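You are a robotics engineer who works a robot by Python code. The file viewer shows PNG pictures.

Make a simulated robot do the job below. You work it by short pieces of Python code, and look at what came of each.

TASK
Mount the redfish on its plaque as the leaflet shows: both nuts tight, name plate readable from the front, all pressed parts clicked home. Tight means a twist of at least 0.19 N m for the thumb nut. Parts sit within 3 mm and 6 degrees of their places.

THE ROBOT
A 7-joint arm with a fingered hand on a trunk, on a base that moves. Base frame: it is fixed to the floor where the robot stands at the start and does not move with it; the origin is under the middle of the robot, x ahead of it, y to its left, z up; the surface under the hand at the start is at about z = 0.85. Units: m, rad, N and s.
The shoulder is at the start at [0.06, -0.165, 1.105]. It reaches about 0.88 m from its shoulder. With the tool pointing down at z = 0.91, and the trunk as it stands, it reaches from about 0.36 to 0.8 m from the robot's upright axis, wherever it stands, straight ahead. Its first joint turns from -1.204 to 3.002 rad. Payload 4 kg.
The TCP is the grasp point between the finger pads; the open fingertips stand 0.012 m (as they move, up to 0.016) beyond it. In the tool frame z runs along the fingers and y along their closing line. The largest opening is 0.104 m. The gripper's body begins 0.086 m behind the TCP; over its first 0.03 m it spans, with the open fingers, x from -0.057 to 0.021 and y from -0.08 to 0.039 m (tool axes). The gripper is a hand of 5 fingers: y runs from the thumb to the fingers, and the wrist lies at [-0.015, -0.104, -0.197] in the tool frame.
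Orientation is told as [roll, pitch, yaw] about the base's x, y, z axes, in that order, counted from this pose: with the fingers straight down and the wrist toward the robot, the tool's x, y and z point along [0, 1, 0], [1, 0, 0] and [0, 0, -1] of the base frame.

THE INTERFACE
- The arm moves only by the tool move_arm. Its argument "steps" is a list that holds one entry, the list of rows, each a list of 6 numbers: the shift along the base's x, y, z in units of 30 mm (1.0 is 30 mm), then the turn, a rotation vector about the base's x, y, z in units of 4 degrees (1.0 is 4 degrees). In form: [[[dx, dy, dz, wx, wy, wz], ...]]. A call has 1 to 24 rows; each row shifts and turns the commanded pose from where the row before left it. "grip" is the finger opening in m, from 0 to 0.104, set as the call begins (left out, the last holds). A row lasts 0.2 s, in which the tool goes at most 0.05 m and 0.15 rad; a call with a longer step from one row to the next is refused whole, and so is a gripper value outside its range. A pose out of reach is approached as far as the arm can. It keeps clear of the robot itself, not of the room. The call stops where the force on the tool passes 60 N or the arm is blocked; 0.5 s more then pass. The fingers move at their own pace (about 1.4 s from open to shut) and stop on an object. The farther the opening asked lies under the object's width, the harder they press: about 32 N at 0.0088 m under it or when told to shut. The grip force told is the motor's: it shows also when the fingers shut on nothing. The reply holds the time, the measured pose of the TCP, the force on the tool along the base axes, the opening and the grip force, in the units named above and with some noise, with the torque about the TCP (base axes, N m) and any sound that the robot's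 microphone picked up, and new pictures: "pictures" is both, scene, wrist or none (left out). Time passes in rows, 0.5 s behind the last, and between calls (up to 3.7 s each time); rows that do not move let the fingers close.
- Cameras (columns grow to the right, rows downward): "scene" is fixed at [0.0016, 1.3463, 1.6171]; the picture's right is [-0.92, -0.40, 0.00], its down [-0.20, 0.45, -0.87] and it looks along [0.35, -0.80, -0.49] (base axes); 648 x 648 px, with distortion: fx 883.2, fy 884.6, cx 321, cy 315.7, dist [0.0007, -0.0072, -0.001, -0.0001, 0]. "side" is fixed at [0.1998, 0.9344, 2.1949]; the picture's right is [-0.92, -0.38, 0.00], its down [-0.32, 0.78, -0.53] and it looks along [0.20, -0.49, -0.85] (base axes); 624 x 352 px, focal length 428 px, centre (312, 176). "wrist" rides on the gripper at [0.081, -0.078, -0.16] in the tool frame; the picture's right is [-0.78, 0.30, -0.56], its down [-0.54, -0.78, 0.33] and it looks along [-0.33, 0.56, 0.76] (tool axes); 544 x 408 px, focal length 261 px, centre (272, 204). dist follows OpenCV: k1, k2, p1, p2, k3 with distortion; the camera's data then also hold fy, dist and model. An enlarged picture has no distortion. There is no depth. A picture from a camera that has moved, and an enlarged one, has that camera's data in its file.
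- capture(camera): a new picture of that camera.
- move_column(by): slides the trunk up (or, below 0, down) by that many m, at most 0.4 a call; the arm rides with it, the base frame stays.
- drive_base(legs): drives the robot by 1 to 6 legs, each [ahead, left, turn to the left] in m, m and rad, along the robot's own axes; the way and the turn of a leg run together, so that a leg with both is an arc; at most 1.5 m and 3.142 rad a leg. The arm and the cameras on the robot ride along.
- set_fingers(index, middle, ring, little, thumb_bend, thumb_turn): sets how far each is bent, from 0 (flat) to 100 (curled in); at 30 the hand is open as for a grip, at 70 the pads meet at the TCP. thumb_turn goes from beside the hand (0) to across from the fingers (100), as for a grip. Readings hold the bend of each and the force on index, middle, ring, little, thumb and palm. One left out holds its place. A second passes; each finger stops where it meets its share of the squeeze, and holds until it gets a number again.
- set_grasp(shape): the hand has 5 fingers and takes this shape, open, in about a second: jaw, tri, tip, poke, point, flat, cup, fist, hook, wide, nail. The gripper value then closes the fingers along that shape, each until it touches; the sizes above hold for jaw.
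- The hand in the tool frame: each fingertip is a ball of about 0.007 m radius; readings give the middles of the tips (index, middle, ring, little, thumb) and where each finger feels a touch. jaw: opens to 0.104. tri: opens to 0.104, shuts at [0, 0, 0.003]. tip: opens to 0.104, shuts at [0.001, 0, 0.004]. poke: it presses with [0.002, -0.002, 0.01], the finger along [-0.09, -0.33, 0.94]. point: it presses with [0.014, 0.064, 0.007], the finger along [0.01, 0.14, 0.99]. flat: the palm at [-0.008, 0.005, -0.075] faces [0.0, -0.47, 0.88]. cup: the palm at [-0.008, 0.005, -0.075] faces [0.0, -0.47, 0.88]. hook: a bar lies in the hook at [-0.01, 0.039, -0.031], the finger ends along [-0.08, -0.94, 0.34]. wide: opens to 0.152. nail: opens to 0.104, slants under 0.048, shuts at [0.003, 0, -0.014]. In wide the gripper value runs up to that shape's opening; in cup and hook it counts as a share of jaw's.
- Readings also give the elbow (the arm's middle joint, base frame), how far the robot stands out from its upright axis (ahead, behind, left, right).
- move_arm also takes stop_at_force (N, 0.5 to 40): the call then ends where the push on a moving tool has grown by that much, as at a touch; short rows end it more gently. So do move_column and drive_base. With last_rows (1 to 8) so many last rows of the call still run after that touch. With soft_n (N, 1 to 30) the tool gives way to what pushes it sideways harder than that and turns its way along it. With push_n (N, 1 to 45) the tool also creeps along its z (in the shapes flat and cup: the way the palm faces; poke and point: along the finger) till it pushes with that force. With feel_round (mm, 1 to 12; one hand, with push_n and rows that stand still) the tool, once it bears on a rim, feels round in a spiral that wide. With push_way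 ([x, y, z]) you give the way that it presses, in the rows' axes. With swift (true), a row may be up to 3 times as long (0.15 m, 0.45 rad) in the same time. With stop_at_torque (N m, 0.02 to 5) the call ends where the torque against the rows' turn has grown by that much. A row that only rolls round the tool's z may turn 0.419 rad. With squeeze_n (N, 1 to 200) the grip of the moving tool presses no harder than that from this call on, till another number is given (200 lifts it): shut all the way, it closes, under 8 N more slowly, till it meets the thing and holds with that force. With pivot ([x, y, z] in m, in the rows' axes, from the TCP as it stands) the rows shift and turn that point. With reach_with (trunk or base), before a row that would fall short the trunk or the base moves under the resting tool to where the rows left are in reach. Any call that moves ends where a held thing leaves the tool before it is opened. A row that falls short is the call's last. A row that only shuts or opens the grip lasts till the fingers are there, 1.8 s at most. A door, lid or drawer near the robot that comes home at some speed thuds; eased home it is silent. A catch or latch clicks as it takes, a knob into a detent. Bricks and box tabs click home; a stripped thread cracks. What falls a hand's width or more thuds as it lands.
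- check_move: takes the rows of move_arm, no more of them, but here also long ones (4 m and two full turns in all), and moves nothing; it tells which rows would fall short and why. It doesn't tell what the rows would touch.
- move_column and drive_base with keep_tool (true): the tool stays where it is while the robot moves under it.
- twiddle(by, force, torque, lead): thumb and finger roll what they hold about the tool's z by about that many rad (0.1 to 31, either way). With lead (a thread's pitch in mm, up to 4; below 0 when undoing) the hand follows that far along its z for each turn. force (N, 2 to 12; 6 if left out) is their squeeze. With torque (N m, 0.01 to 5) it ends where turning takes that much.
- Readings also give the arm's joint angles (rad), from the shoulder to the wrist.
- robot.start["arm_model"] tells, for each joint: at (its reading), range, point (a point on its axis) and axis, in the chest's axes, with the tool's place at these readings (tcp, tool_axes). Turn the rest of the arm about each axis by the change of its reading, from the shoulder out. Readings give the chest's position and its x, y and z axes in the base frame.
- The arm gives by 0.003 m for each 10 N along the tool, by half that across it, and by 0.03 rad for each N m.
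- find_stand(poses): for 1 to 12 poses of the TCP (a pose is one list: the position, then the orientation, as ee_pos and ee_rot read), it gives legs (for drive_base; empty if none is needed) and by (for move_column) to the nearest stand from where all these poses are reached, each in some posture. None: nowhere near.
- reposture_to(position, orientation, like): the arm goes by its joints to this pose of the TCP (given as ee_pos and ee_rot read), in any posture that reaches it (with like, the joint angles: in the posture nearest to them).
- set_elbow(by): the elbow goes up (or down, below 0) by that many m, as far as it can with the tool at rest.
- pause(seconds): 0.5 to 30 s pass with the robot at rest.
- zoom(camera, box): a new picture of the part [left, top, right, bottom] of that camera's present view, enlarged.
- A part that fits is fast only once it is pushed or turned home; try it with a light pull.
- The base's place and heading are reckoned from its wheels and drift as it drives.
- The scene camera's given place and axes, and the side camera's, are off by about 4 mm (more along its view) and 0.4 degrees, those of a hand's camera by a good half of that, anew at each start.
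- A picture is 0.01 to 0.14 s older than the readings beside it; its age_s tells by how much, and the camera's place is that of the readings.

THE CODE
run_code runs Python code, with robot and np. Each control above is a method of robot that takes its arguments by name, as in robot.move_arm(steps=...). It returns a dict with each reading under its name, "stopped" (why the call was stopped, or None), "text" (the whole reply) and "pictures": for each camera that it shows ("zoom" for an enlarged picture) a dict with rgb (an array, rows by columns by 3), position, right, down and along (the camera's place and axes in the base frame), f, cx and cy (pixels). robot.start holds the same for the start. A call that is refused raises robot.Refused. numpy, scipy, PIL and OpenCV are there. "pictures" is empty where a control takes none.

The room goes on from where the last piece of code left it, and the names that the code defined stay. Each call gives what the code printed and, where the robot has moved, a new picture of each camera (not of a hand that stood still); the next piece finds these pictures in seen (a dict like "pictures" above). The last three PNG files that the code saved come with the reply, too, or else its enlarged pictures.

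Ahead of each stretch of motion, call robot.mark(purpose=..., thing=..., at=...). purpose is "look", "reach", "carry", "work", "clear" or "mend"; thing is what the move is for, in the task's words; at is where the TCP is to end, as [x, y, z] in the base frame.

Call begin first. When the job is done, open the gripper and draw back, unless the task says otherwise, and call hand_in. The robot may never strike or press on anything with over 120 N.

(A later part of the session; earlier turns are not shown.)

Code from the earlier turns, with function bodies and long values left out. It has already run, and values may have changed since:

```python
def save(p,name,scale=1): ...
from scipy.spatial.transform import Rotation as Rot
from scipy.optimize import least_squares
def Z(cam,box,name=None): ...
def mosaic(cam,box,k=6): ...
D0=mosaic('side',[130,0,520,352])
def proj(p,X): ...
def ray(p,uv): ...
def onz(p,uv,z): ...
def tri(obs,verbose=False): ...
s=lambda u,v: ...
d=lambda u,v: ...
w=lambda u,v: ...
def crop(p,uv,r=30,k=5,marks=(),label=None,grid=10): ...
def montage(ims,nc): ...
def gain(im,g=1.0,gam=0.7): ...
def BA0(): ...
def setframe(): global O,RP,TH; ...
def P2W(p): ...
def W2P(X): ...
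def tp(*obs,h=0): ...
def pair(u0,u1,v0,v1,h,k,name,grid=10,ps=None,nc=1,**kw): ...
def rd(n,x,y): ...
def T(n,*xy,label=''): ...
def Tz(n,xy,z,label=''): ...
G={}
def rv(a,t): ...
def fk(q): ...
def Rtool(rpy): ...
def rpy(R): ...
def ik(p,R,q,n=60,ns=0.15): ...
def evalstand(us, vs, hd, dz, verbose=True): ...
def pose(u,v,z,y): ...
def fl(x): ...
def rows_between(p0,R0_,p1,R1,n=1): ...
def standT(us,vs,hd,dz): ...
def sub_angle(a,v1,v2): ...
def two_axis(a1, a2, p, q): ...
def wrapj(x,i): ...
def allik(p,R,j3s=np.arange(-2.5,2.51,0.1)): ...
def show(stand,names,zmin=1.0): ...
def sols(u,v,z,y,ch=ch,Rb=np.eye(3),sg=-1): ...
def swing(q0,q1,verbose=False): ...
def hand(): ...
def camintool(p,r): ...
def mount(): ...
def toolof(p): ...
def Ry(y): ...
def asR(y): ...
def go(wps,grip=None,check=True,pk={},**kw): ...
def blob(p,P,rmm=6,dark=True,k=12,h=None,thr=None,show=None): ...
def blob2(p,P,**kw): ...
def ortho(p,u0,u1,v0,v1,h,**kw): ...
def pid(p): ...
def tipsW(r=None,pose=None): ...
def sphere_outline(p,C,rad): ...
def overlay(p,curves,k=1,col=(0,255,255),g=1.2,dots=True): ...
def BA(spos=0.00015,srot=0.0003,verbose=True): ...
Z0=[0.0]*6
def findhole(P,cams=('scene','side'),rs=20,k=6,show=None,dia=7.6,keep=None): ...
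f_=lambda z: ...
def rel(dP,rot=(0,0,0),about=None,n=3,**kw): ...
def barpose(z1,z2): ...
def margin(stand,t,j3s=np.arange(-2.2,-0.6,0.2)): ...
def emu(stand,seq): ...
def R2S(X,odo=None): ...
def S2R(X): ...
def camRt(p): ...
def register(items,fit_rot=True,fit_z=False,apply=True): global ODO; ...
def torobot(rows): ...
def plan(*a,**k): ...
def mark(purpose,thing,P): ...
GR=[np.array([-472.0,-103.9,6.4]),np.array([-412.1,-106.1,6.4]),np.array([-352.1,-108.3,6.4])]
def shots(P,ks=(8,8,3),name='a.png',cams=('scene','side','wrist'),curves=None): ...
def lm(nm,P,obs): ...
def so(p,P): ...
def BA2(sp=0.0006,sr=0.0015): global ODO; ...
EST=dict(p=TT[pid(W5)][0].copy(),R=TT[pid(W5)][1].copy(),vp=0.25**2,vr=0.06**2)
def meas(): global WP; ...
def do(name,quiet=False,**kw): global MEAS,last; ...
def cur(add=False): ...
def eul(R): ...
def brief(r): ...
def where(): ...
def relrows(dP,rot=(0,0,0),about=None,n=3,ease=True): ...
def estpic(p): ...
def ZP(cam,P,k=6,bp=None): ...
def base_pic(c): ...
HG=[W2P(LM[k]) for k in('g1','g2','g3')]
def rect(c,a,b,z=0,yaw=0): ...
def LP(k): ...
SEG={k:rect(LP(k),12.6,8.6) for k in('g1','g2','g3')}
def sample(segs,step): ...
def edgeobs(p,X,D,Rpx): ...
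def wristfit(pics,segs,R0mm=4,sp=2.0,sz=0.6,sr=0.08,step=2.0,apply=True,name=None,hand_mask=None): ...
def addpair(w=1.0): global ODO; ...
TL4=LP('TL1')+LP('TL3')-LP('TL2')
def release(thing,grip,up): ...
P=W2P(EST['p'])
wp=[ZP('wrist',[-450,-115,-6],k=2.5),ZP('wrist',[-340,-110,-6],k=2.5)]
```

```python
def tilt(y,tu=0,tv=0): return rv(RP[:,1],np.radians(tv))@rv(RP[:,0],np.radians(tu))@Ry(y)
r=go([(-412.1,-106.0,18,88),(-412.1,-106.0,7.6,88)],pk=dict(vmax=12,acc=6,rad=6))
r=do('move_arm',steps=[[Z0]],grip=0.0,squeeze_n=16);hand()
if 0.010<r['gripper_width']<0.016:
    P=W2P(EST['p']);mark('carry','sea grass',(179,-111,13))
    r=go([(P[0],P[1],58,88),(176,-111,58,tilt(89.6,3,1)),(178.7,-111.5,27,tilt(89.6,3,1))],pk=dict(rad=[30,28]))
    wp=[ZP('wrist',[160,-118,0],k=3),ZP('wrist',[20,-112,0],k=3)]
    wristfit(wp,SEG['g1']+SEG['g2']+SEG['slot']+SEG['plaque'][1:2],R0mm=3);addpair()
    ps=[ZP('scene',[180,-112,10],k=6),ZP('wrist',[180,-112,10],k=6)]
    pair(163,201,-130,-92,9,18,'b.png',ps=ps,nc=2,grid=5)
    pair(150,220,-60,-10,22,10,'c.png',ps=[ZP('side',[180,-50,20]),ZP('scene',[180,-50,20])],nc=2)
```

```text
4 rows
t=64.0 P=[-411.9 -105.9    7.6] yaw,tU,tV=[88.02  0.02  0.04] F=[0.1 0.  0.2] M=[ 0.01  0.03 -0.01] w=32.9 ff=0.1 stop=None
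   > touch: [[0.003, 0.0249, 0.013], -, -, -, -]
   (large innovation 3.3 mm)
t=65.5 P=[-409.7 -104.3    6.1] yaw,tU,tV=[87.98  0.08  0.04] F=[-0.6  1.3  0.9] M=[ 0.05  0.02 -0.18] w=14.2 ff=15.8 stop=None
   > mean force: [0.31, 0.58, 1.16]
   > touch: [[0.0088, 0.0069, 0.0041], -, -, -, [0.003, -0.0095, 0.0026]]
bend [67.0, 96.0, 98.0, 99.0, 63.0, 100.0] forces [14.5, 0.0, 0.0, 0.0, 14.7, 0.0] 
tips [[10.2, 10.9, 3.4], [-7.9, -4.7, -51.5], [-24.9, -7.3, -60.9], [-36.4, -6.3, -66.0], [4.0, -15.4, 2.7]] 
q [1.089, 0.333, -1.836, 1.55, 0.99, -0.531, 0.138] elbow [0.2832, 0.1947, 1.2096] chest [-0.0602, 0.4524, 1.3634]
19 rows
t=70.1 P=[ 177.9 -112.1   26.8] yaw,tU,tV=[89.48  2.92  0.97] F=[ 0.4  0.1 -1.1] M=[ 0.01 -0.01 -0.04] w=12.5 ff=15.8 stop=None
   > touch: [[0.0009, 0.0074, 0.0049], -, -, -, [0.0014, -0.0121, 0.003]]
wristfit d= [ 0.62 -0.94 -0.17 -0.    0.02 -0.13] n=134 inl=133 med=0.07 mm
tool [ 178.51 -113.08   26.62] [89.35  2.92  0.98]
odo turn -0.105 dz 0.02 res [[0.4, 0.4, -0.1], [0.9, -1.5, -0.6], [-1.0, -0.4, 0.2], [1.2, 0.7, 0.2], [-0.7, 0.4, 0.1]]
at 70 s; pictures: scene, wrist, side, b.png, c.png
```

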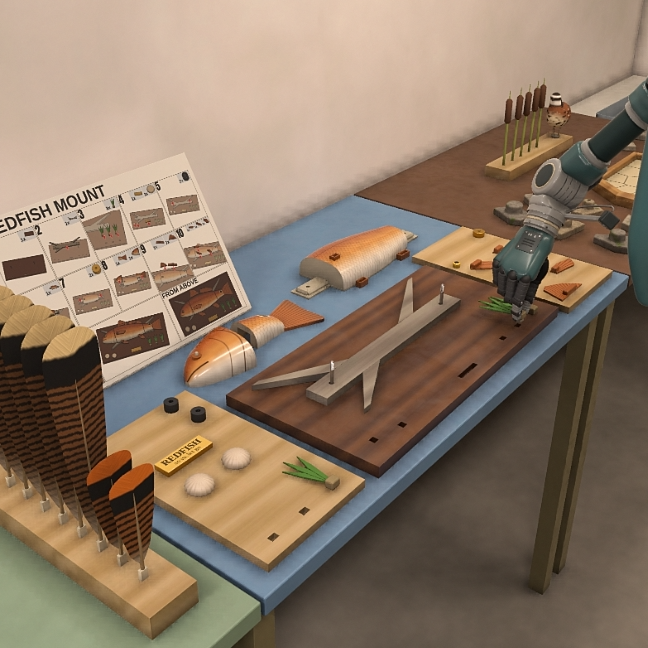

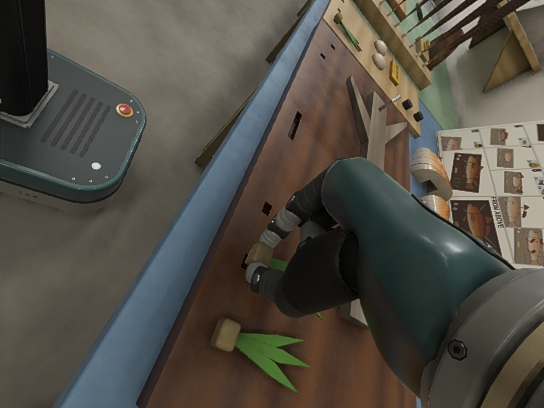

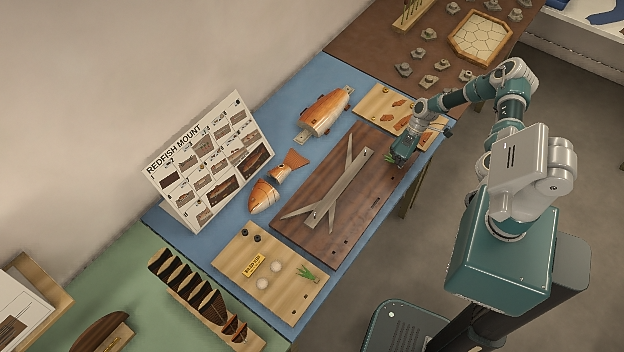

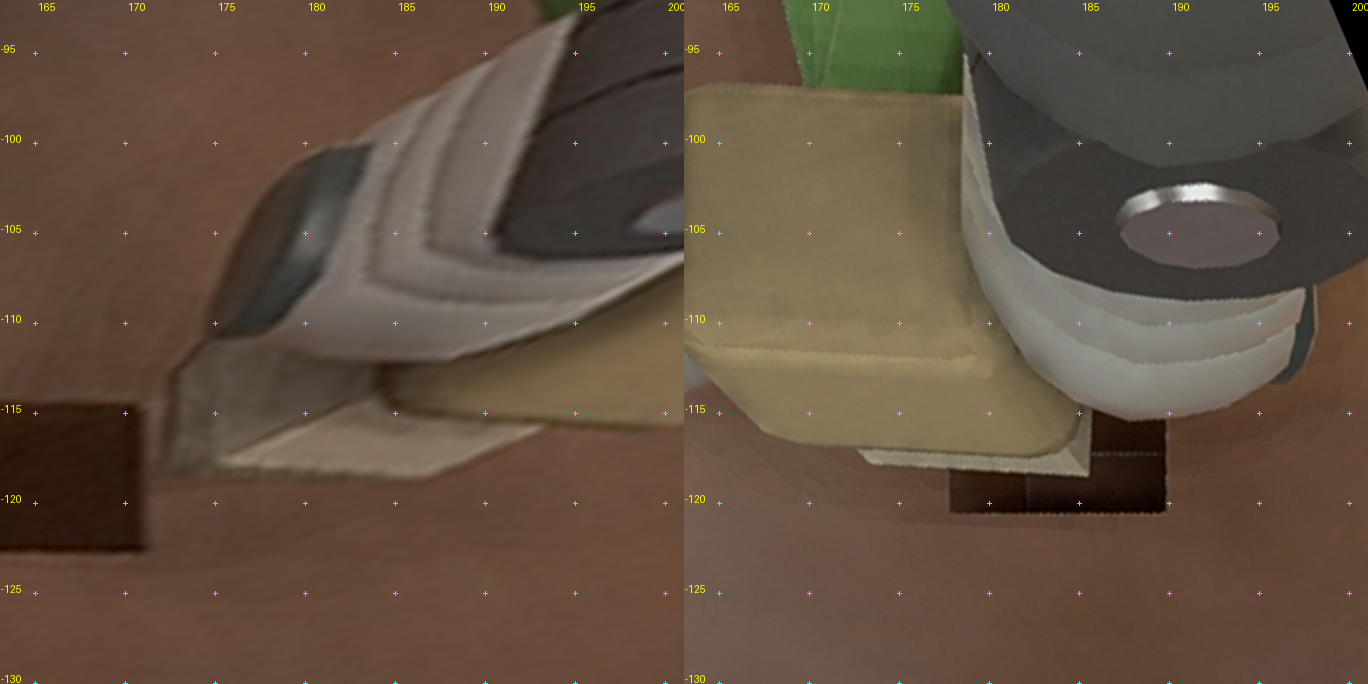

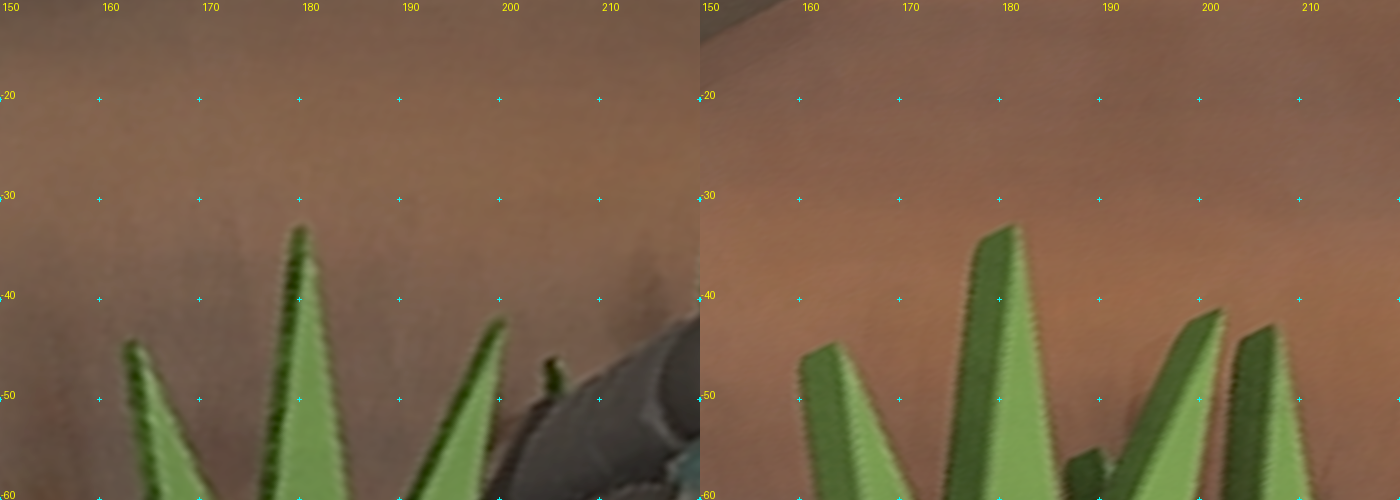

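```python
c1=T('b',(222,464),(872,463),label='peg NL');c2=T('b',(433,474),(1089,476),label='peg NR')
tl=T('c',(133,340),(839,342));tm_=T('c',(301,226),(1018,224));tr=T('c',(502,316),(1224,308))
D2=mosaic('side',[205,212,335,335]);S2=mosaic('scene',[110,380,372,575])
pair(-530,-290,-160,230,-6.1,2.6,'a.png',ps=[D2,S2],nc=2,grid=20,lines=[[a,b] for a,b in SEG['trayL']])
```

```text
peg NL [ 173.9 -118.3    9.9] [0.11, 0.11]
peg NR [ 185.8 -118.8    9.7] [0.02, 0.02]
 [163.2 -44.3  22.3] [0.23, 0.23]
 [179.4 -33.2  23.2] [0.33, 0.33]
 [199.  -42.2  23.9] [0.19, 0.19]
at 70 s; pictures: a.png
```

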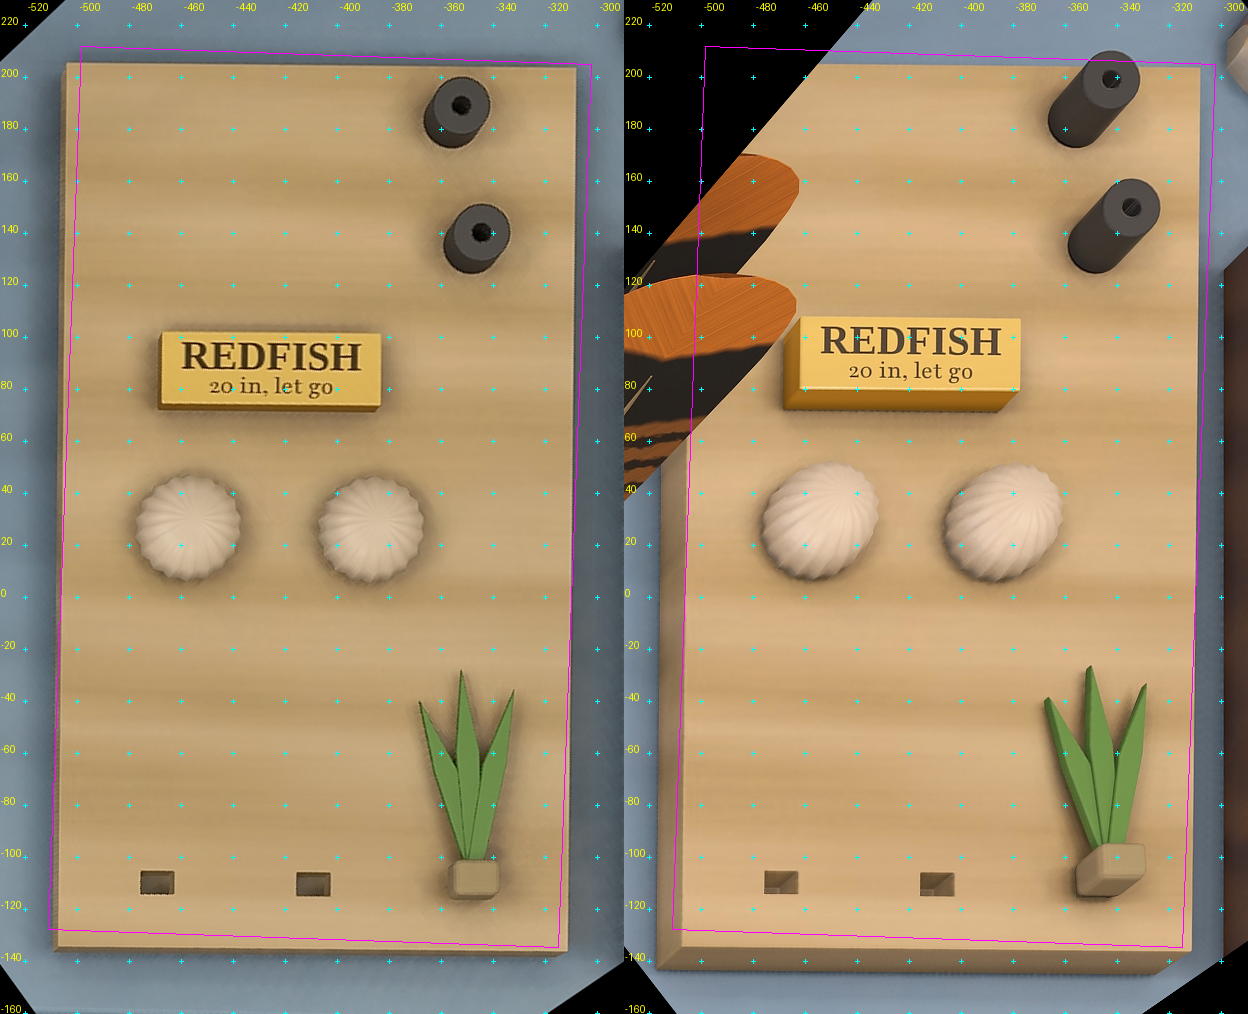

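```python
peg=np.array([179.7,-114.55,8])
mark('work','sea grass',(178.7,-110.6,12.7))
rows=relrows([0.2,2.45,-5],rot=(-0.5,0,2.1),about=peg,n=3)+relrows([0,0,-11],n=5,ease=False)
r=do('move_arm',steps=[rows],stop_at_force=9);hand()
```

```text
t=72.2 P=[ 178.2 -110.3   11.7] yaw,tU,tV=[91.73  2.3   1.  ] F=[ 0.6 -1.4  4.7] M=[-0.03 -0.08  0.  ] w=11.8 ff=15.6 stop=None
   > touch: [[0.002, 0.0096, 0.0054], -, -, -, [0.0009, -0.0118, 0.0054]]
   > heard: snap
bend [66.0, 100.0, 100.0, 100.0, 64.0, 100.0] forces [18.9, 0.0, 0.0, 0.1, 17.7, 0.0] 
tips [[0.4, 11.0, 3.7], [-8.1, -2.0, -59.5], [-24.8, -3.6, -65.7], [-37.0, -5.0, -70.4], [-0.1, -14.8, 3.1]] 
q [1.103, 1.489, -2.047, 1.422, 2.691, -0.82, -2.278] elbow [0.0312, -0.0487, 1.3386] chest [-0.0625, 0.451, 1.3646]
at 72 s; pictures: scene, wrist, side
```

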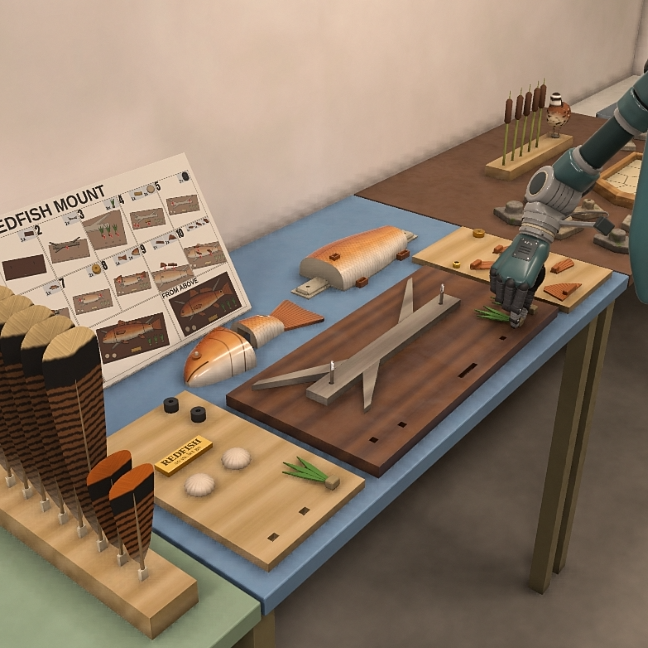

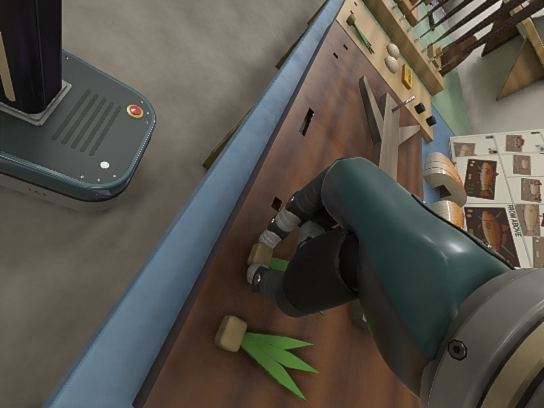

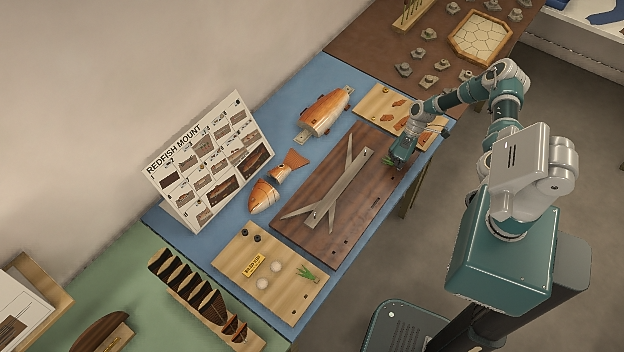

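```python
def objfit(pics,segs,c,dof=(1,1,0,0,0,1),R0mm=4,x0=None,step=2.0,name=None,vis=None,prior=None):
    """fit shift (mm) and turn (deg, about c) of an edge model; vis: per picture list of segment indices"""
    c=np.array(c,float);dof=np.array(dof,bool);x=np.zeros(6) if x0 is None else np.array(x0,float)
    SX=[sample([segs[i] for i in (vis[j] if vis else range(len(segs)))],step) for j in range(len(pics))]
    def tf(x,X): return c+x[:3]+(X-c)@Rot.from_rotvec(np.radians(x[3:])).as_matrix().T
    pr=np.array(prior if prior is not None else [10,10,10,10,10,10],float);xi=x.copy()
    for Rmm in [R0mm,R0mm*0.6,min(1.2,R0mm*0.6),0.7]:
        ob=[]
        for p,(X,D) in zip(pics,SX):
            Xt=tf(x,X);sc=p['f']/np.linalg.norm(P2W(Xt)-camRt(p)[1],axis=1)/1000
            m,n,ok=edgeobs(p,Xt,D@Rot.from_rotvec(np.radians(x[3:])).as_matrix().T,np.maximum(Rmm*sc,2.0));ob.append((p,X[ok],m[ok],n[ok],sc[ok]))
        def f(y):
            xx=x.copy();xx[dof]=y
            r=np.concatenate([((proj(p,P2W(tf(xx,Xo)))-m)*n).sum(1)/np.maximum(0.15*sc,0.5) for p,Xo,m,n,sc in ob]);cc=max(1.0,Rmm/0.8)
            return np.concatenate([np.sign(r)*cc*np.sqrt(np.log1p((r/cc)**2))*0.5,(xx-xi)/pr])
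        x[dof]=least_squares(f,x[dof]+1e-3).x
    out=[]
    for p,Xo,m,n,sc in ob:
        r=((proj(p,P2W(tf(x,Xo)))-m)*n).sum(1)/sc;out.append('%s n=%d inl=%d med=%.2f'%(p['cam'],len(r),(np.abs(r)<0.3).sum(),np.median(np.abs(r)) if len(r) else -1))
    print('objfit',np.round(x,2),out)
    if name: save(montage([overlay(p,[proj(p,P2W(tf(x,X)))],g=1.2) for p,(X,D) in zip(pics,SX)],2),name)
    return x,(lambda X:tf(x,np.array(X,float)))
SEG['trayL0']=SEG['trayL'];cT=(LP('TL1')+LP('TL3'))/2
x,tfL=objfit([D2,S2],SEG['trayL0'],cT,x0=[-1.5,-3.5,0,0,0,1.5],R0mm=3)
SEG['trayL']=[(tfL(a),tfL(b)) for a,b in SEG['trayL0']];g3p=tfL(GR[2]);print(g3p)
def pull(dz):
    r=do('move_arm',steps=[relrows([0,0,dz],n=2)+[Z0,Z0]]);return r['mean force'][2] if 'mean force' in r else r['ft_force'][2]
fz=pull(3.0)
if fz<-1.5:
    release('sea grass',0.032,40)
    P=W2P(EST['p']);mark('reach','sea grass',(g3p[0],g3p[1],7))
    r=go([(P[0],P[1],55,90),(g3p[0]+2,g3p[1],55,89.5),(g3p[0],g3p[1],24,89.5)],pk=dict(rad=[30,28]))
    wp=[ZP('wrist',[-420,-115,-6],k=2.5),ZP('wrist',[-290,-110,-6],k=2.5)]
    wristfit(wp,SEG['trayL']+SEG['plaque'][:2]+SEG['h1'],R0mm=3);addpair(0.7)
    pair(-372,-327,-130,-90,6.5,12,'b.png',ps=[ZP('wrist',g3p),D2],nc=2,marks=[g3p],grid=5)
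```

```text
objfit [-1.34 -3.71  0.    0.    0.    1.55] ['side n=240 inl=240 med=0.00', 'scene n=197 inl=196 med=0.02']
[-349.4752 -110.4806    6.4   ]
t=73.0 P=[ 178.9 -110.9   12.8] yaw,tU,tV=[91.72  2.25  0.88] F=[-1.3 -3.3 -5.1] M=[-0.04  0.01 -0.02] w=11.4 ff=15.1 stop=None
   > mean force: [-2.07, 2.54, -4.67]
   > touch: [[0.0012, 0.0083, 0.0042], -, -, -, [0.0006, -0.0102, 0.0027]]
t=75.3 P=[ 178.2 -110.4   13.1] yaw,tU,tV=[91.75  2.34  0.9 ] F=[-0.8  0.4  0.9] M=[ 0.    0.   -0.01] w=33.9 ff=0.1 stop=None
   > mean force: [-0.61, 0.61, -0.16]
18 rows
t=79.3 P=[-349.  -110.3   26.2] yaw,tU,tV=[89.55  0.09  0.1 ] F=[-0.1 -0.6  0.3] M=[-0.01 -0.02  0.04] w=33.9 ff=0.0 stop=None
wristfit d= [ 0.18  0.47  0.68 -0.    0.02  0.  ] n=137 inl=137 med=0.02 mm
tool [-348.8  -109.86   26.91] [89.55  0.09  0.12]
odo turn -0.113 dz 0.01 res [[0.4, 0.5, -0.1], [0.9, -1.4, -0.6], [-1.0, -0.4, 0.2], [1.2, 0.7, 0.1], [-0.7, 0.4, 0.1], [0.0, -0.3, 0.2]]
at 79 s; pictures: scene, wrist, side, b.png
```

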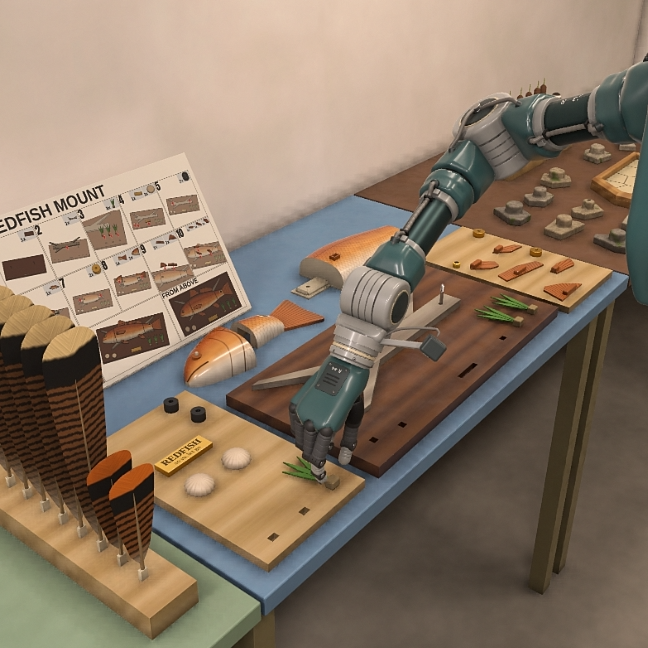

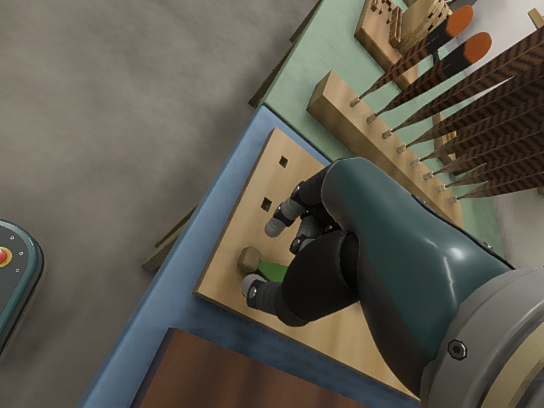

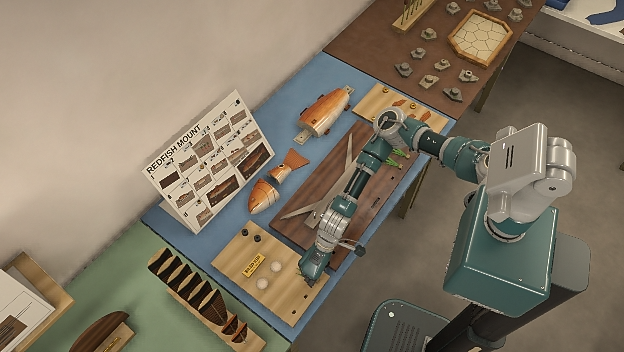

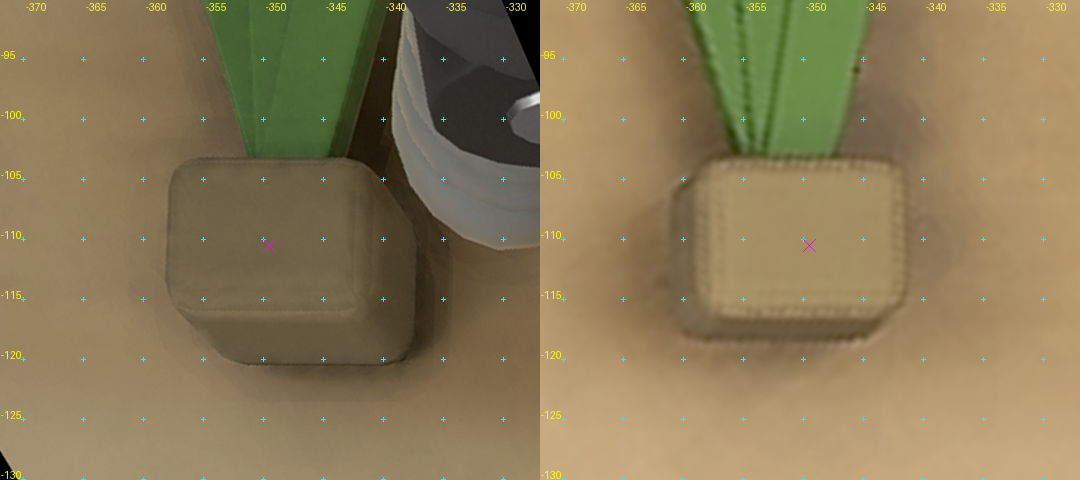

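```python
r=go([(-350.1,-109.2,18,89.5),(-350.1,-109.2,7.5,89.5)],pk=dict(vmax=12,acc=6,rad=6));hand()
r=do('move_arm',steps=[[Z0]],grip=0.0,squeeze_n=10);hand()
ps=shots([-350,-110,3],ks=(9,8,4))
```

```text
4 rows
t=80.4 P=[-350.2 -109.2    7.7] yaw,tU,tV=[89.54  0.02  0.09] F=[-0.6  0.1  0.2] M=[0.   0.04 0.  ] w=33.9 ff=0.0 stop=None
bend [57.0, 93.0, 95.0, 96.0, 57.0, 100.0] forces [0.0, 0.0, 0.1, 0.1, 0.0, 0.0] 
tips [[0.2, 23.6, 3.4], [-7.8, -3.9, -47.7], [-24.5, -6.4, -55.4], [-37.4, -7.5, -62.3], [0.5, -24.2, 2.1]] 
q [1.117, 0.489, -1.899, 1.681, 0.998, -0.471, 0.087] elbow [0.272, 0.1455, 1.2261] chest [-0.0595, 0.4533, 1.3664]
t=81.7 P=[-350.3 -109.1    7.8] yaw,tU,tV=[89.54  0.06  0.11] F=[-0.   0.2  0.4] M=[-0.01 -0.    0.02] w=16.8 ff=9.8 stop=None
   > mean force: [-0.2, -0.08, 0.33]
   > touch: [[0.0011, 0.008, 0.0026], -, -, -, [0.0001, -0.0098, 0.002]]
bend [66.0, 94.0, 96.0, 97.0, 63.0, 100.0] forces [7.7, 0.0, 0.0, 0.0, 7.6, 0.1] 
tips [[1.3, 11.9, 2.6], [-8.2, -4.2, -49.6], [-25.6, -7.4, -57.0], [-35.6, -7.9, -63.4], [0.0, -16.0, 3.1]] 
q [1.117, 0.49, -1.897, 1.681, 0.997, -0.471, 0.087] elbow [0.272, 0.1455, 1.2261] chest [-0.0595, 0.4533, 1.3664]
at 82 s; pictures: scene, wrist, side, a.png
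```

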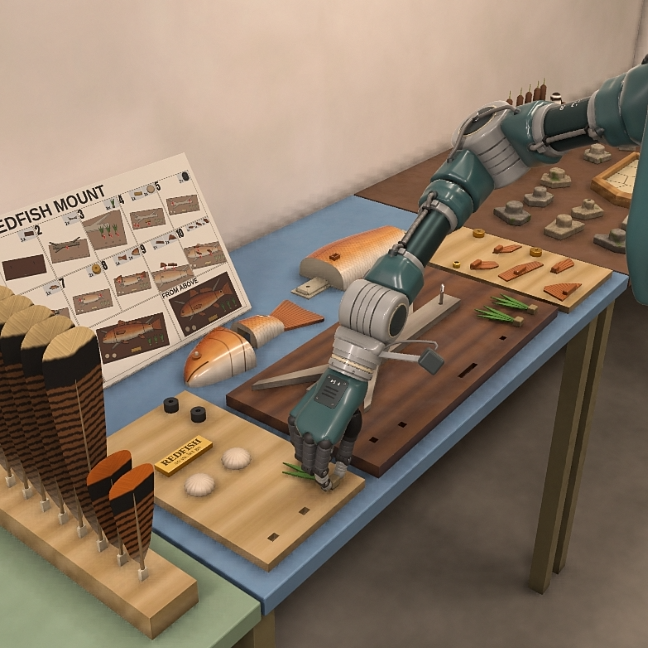

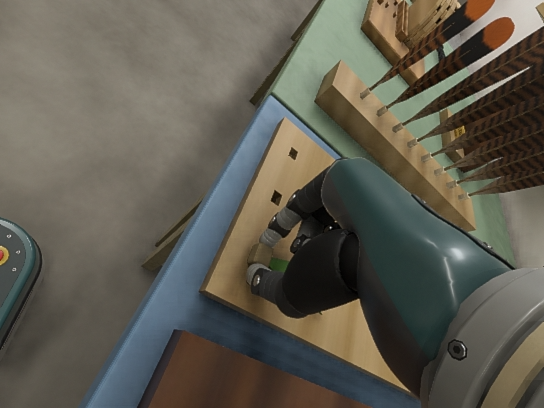

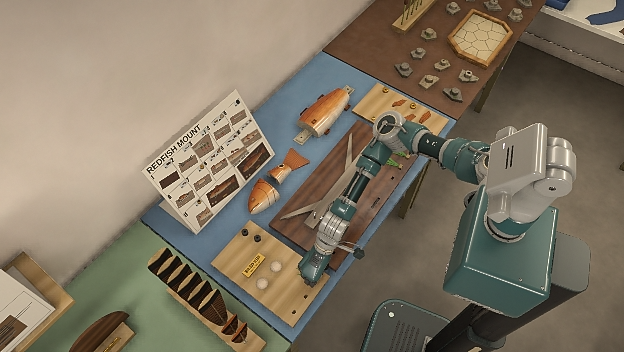

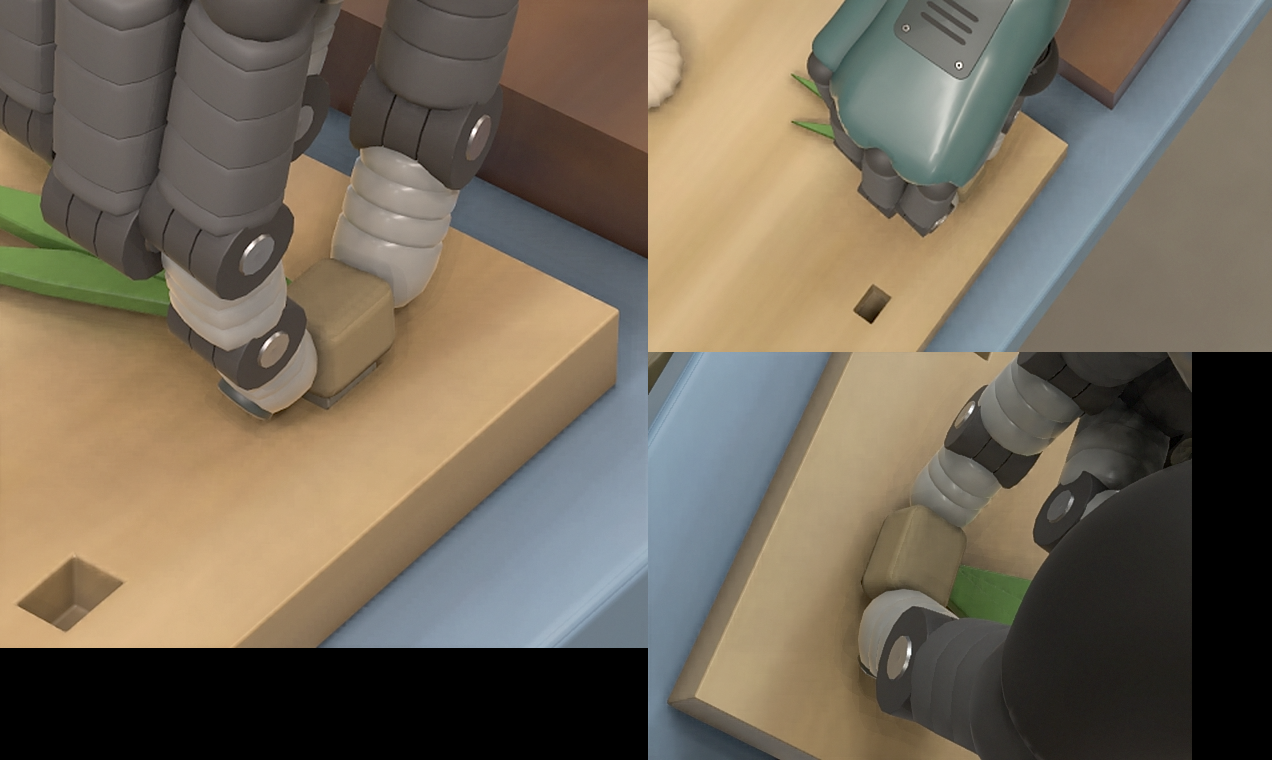

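```python
P=W2P(EST['p']);mark('carry','sea grass',(124,-111,13))
r=go([(P[0],P[1],58,89.5),(121,-111,58,tilt(90,3,0.5)),(123.6,-110.8,26,tilt(90,3,0.5))],pk=dict(rad=[30,28]))
wp=[ZP('wrist',[105,-118,0],k=3),ZP('wrist',[0,-112,0],k=3)]
wristfit(wp,SEG['g1']+SEG['slot']+SEG['plaque'][1:2],R0mm=3);addpair()
ps=[ZP('scene',[125,-112,10],k=6),ZP('wrist',[125,-112,10],k=6)]
pair(108,146,-130,-92,9,18,'b.png',ps=ps,nc=2,grid=5)
pair(95,165,-60,-10,22,10,'c.png',ps=[ZP('side',[125,-50,20]),ZP('scene',[125,-50,20])],nc=2)
```

```text
16 rows
t=85.4 P=[ 123.6 -111.3   24.9] yaw,tU,tV=[89.79  2.9   0.47] F=[ 0.7  0.5 -0.1] M=[-0.02  0.01  0.01] w=16.1 ff=10.5 stop=None
   > touch: [[0.0006, 0.0081, 0.0034], -, -, -, [-0.0002, -0.0107, 0.0025]]
wristfit d= [ 1.2  -1.17 -0.82 -0.01 -0.02 -0.05] n=112 inl=107 med=0.07 mm
tool [ 124.76 -112.42   24.13] [89.74  2.89  0.45]
odo turn -0.135 dz -0.02 res [[1.1, -1.5, -0.6], [-0.8, -0.7, 0.2], [1.4, 0.7, 0.1], [-0.5, 0.2, 0.0], [0.2, -0.4, 0.1], [-1.0, 0.7, 0.2]]
at 85 s; pictures: scene, wrist, side, b.png, c.png
```

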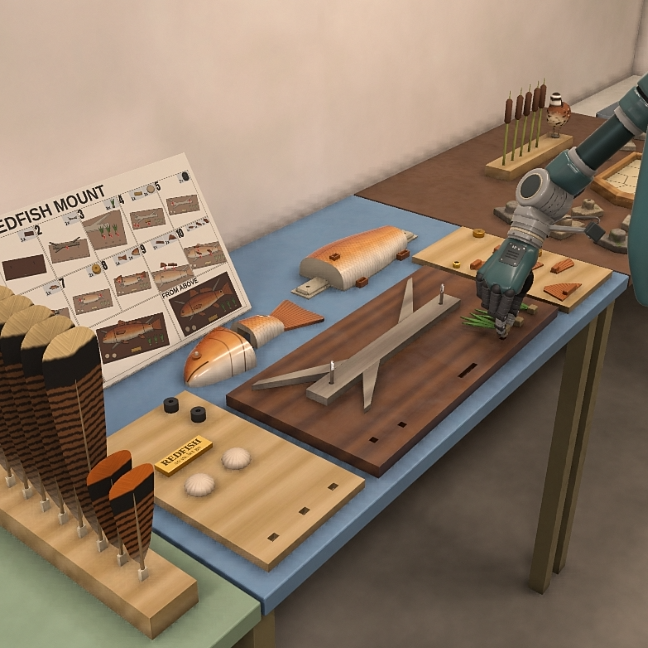

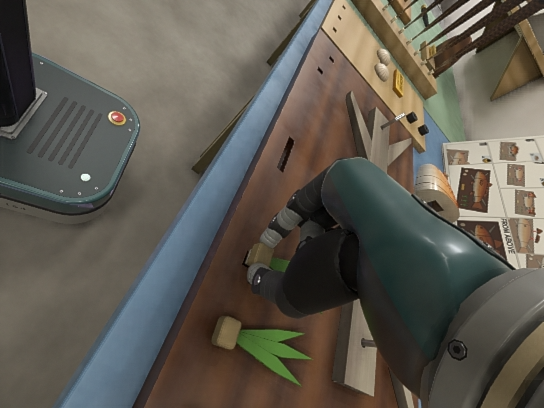

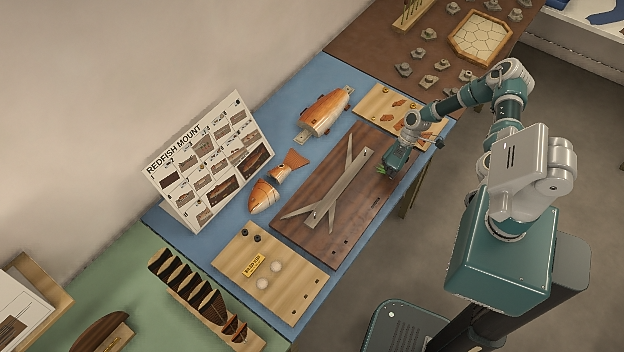

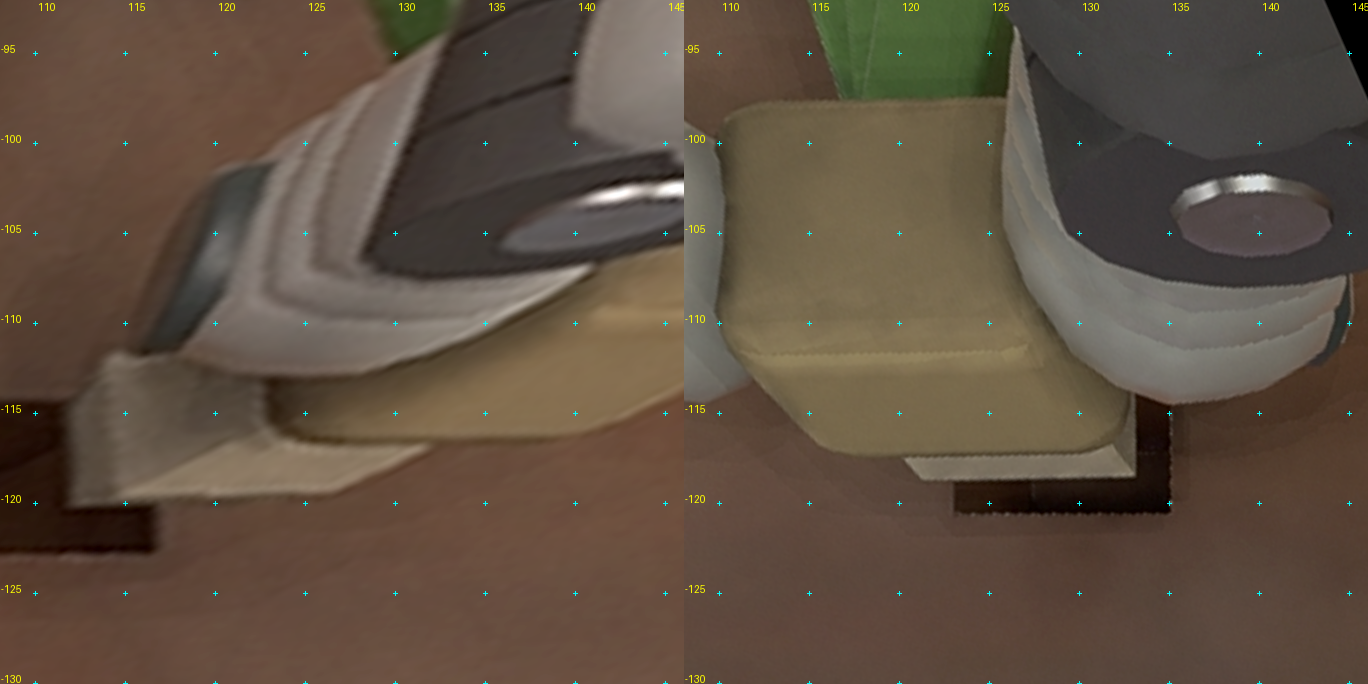

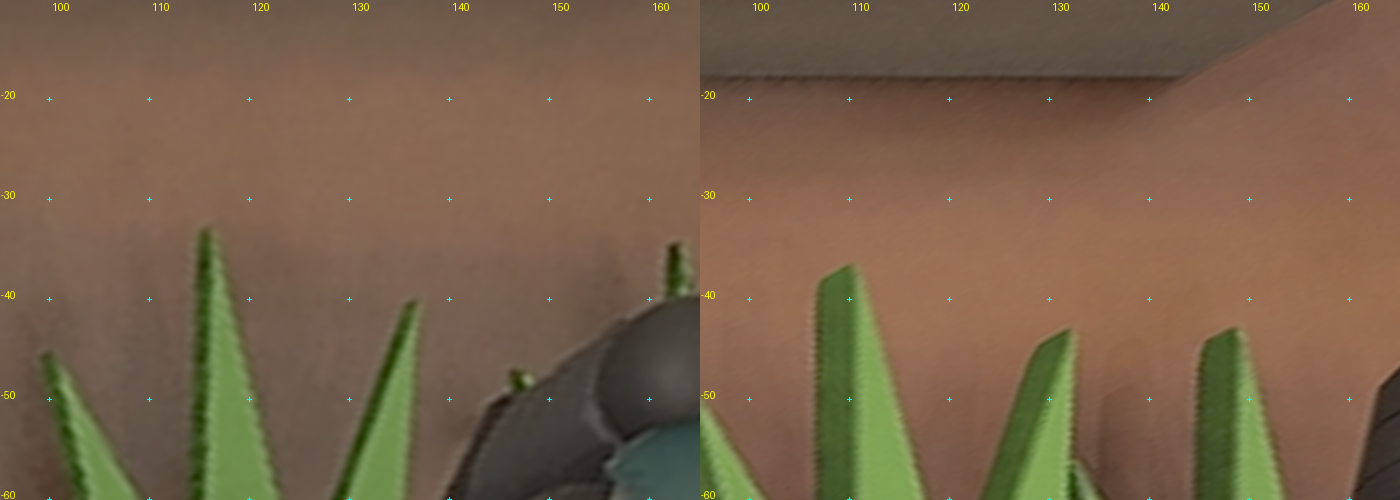

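```python
c1=T('b',(122,496),(922,479),label='peg NL');c2=T('b',(338,492),(1136,476),label='peg NR')
tm_=T('c',(207,226),(854,263));tr=T('c',(415,299),(1073,327))
pc=(c1+c2)/2+[0,4,0];d_=tm_-pc
yaw=np.degrees(np.arctan2(-d_[0],d_[1]))-2.3;pit=np.degrees(np.arctan2(d_[2]-12.6,81.5));print(pc,yaw,pit)
dP=HG[0]-pc;base=pc[2]+4.3
if np.abs(dP[:2]).max()<5 and abs(yaw)<5 and abs(pit)<6:
    mark('work','sea grass',(124,-111,12.7))
    rows=relrows([dP[0],dP[1],-1.5],rot=(-pit,0.5,-yaw),about=pc-[0,0,1],n=2)+relrows([0,0,-(base+0.3)],n=5,ease=False)
    r=do('move_arm',steps=[rows],stop_at_force=9);hand()
    if 'snap' in r['text']: fz=pull(2.4)
```

```text
peg NL [ 119.8 -117.2    5.9] [0.11, 0.11]
peg NR [ 131.9 -117.     5.9] [0.08, 0.08]
 [119.5 -31.4  16.3] [0.24, 0.24]
 [139.5 -39.   17.6] [0.16, 0.16]
[ 125.8343 -113.1333    5.9043] 2.1624646595474513 -1.5249921187801165
t=87.2 P=[ 124.1 -111.6   12.4] yaw,tU,tV=[87.71  4.44  0.89] F=[-0.8 -1.4  2.4] M=[-0.02 -0.    0.02] w=15.8 ff=9.9 stop=None
   > touch: [[0.0013, 0.0083, 0.004], -, -, -, [0.0002, -0.0096, 0.0026]]
   > heard: snap
bend [66.0, 100.0, 100.0, 100.0, 64.0, 100.0] forces [9.5, 0.0, 0.1, 0.1, 9.2, 0.1] 
tips [[1.1, 12.4, 3.7], [-8.1, -1.6, -57.0], [-25.6, -4.1, -66.1], [-37.7, -6.5, -70.7], [1.0, -15.1, 2.5]] 
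q [1.044, 1.511, -1.969, 1.616, 2.63, -0.618, -2.147] elbow [0.0223, -0.0496, 1.3367] chest [-0.0621, 0.4497, 1.3631]
t=88.0 P=[ 124.  -111.5   14.6] yaw,tU,tV=[87.76  4.43  0.9 ] F=[ 1.6 -1.4 -2.2] M=[-0.05 -0.    0.03] w=15.4 ff=9.8 stop=None
   > mean force: [-1.1, -0.68, -1.37]
   > touch: [[0.0006, 0.0084, 0.0041], -, -, -, [0.0001, -0.01, 0.0032]]
at 88 s; pictures: scene, wrist, side
```

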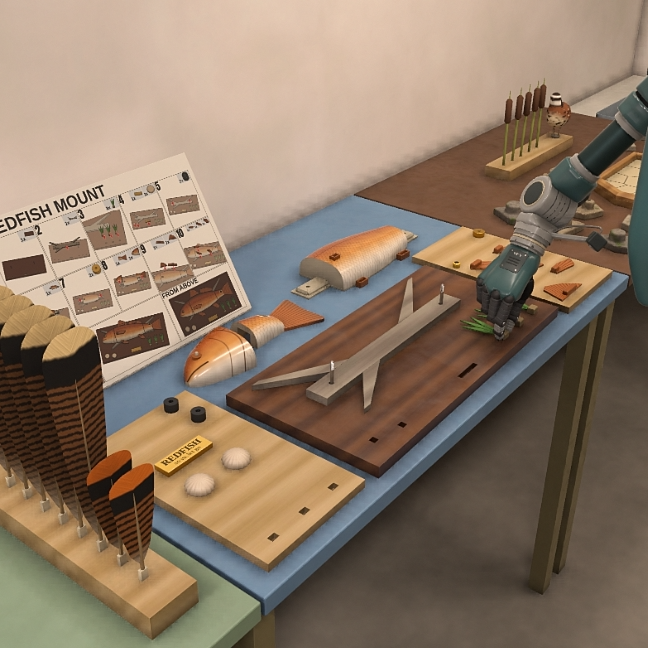

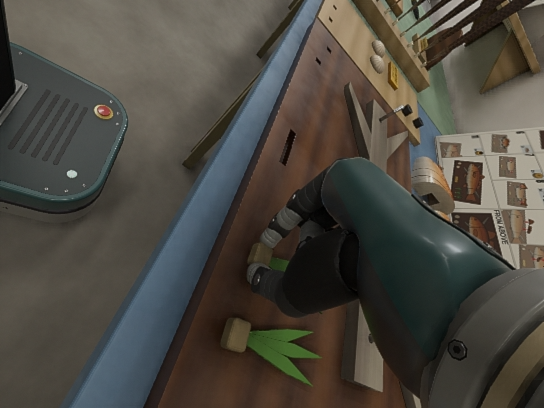

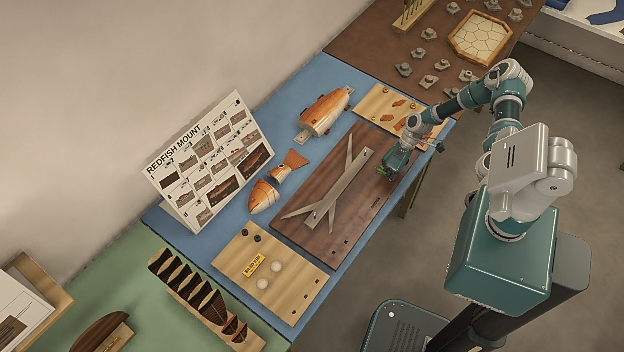

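```python
P=W2P(EST['p']);mark('clear','sea grass',P+[0,0,45])
r=do('move_arm',steps=[[Z0]+plan([(P[0]-4,P[1],P[2]+45,88)],vmax=25)],grip=0.032)
npc=tfL(G['np']);print(npc)
mark('reach','name plate',(npc[0],npc[1],2))
r=do('set_grasp',shape='nail');hand()
r=go([(-60,-70,95,55),(npc[0]+6,npc[1]-3,80,-0.4),(npc[0],npc[1],24,-0.4)],grip=0.038,pk=dict(rad=[100,45]));hand()
SEG['np']=rect(npc,84.2,27.3,z=2.65,yaw=-0.43)
wp=[ZP('wrist',[-470,60,-6],k=2.2),ZP('wrist',[-440,170,-6],k=2.2)]
wristfit(wp,SEG['trayL']+SEG['np'],R0mm=3,name='b.png');addpair(0.7)
tw=tipsW()
ps=shots(npc+[0,0,8],ks=(8,8,3),curves=lambda p:[sphere_outline(p,c,0.007) for c in tw[[0,4]]])
```

```text
t=90.2 P=[ 119.9 -111.3   59.6] yaw,tU,tV=[87.91  0.03 -0.05] F=[ 0.2 -0.4 -0.1] M=[-0.03 -0.02 -0.01] w=32.6 ff=0.0 stop=None
[-427.3687   85.3907    2.6343]
t=91.1 P=[ 119.9 -111.2   59.6] yaw,tU,tV=[87.89  0.03 -0.06] F=[ 0.2 -0.1 -0.3] M=[ 0.02  0.   -0.02] w=98.9 ff=0.0 stop=None
bend [30.0, 93.0, 95.0, 96.0, 33.0, 98.0] forces [0.0, 0.1, 0.1, 0.0, 0.0, 0.0] 
tips [[-0.2, 58.0, 1.8], [-8.7, -4.7, -46.1], [-25.5, -6.8, -55.8], [-37.3, -7.6, -61.5], [-0.2, -59.3, 2.4]] 
q [1.117, 1.59, -1.888, 1.71, 2.375, -0.742, -1.827] elbow [0.0033, -0.053, 1.3517] chest [-0.0625, 0.4498, 1.3613]
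19 rows
t=95.9 P=[-427.1   86.3   24.1] yaw,tU,tV=[-0.39 -0.01  0.26] F=[ 0.4 -0.4  0.1] M=[-0.03 -0.02  0.02] w=38.0 ff=0.0 stop=None
bend [66.0, 93.0, 95.0, 96.0, 44.0, 100.0] forces [0.0, 0.0, 0.0, 0.1, 0.1, 0.0] 
tips [[2.2, 25.5, -14.3], [-8.7, -4.7, -46.1], [-25.4, -6.8, -55.5], [-35.6, -8.0, -62.5], [1.4, -27.1, -15.5]] 
q [0.983, -0.005, -1.475, 0.986, 0.354, -1.19, 1.475] elbow [0.2796, 0.3083, 1.1775] chest [-0.0585, 0.455, 1.3656]
wristfit d= [-0.94 -0.18 -0.88  0.02 -0.01 -0.11] n=255 inl=244 med=0.05 mm
tool [-428.02   86.09   23.19] [-0.5   0.01  0.25]
odo turn -0.114 dz -0.08 res [[-0.9, -0.6, 0.1], [1.3, 0.5, 0.1], [-0.6, 0.2, -0.0], [0.1, -0.5, 0.1], [-1.1, 0.7, 0.1], [0.9, 0.5, 0.8]]
at 96 s; pictures: scene, wrist, side, b.png, a.png
```

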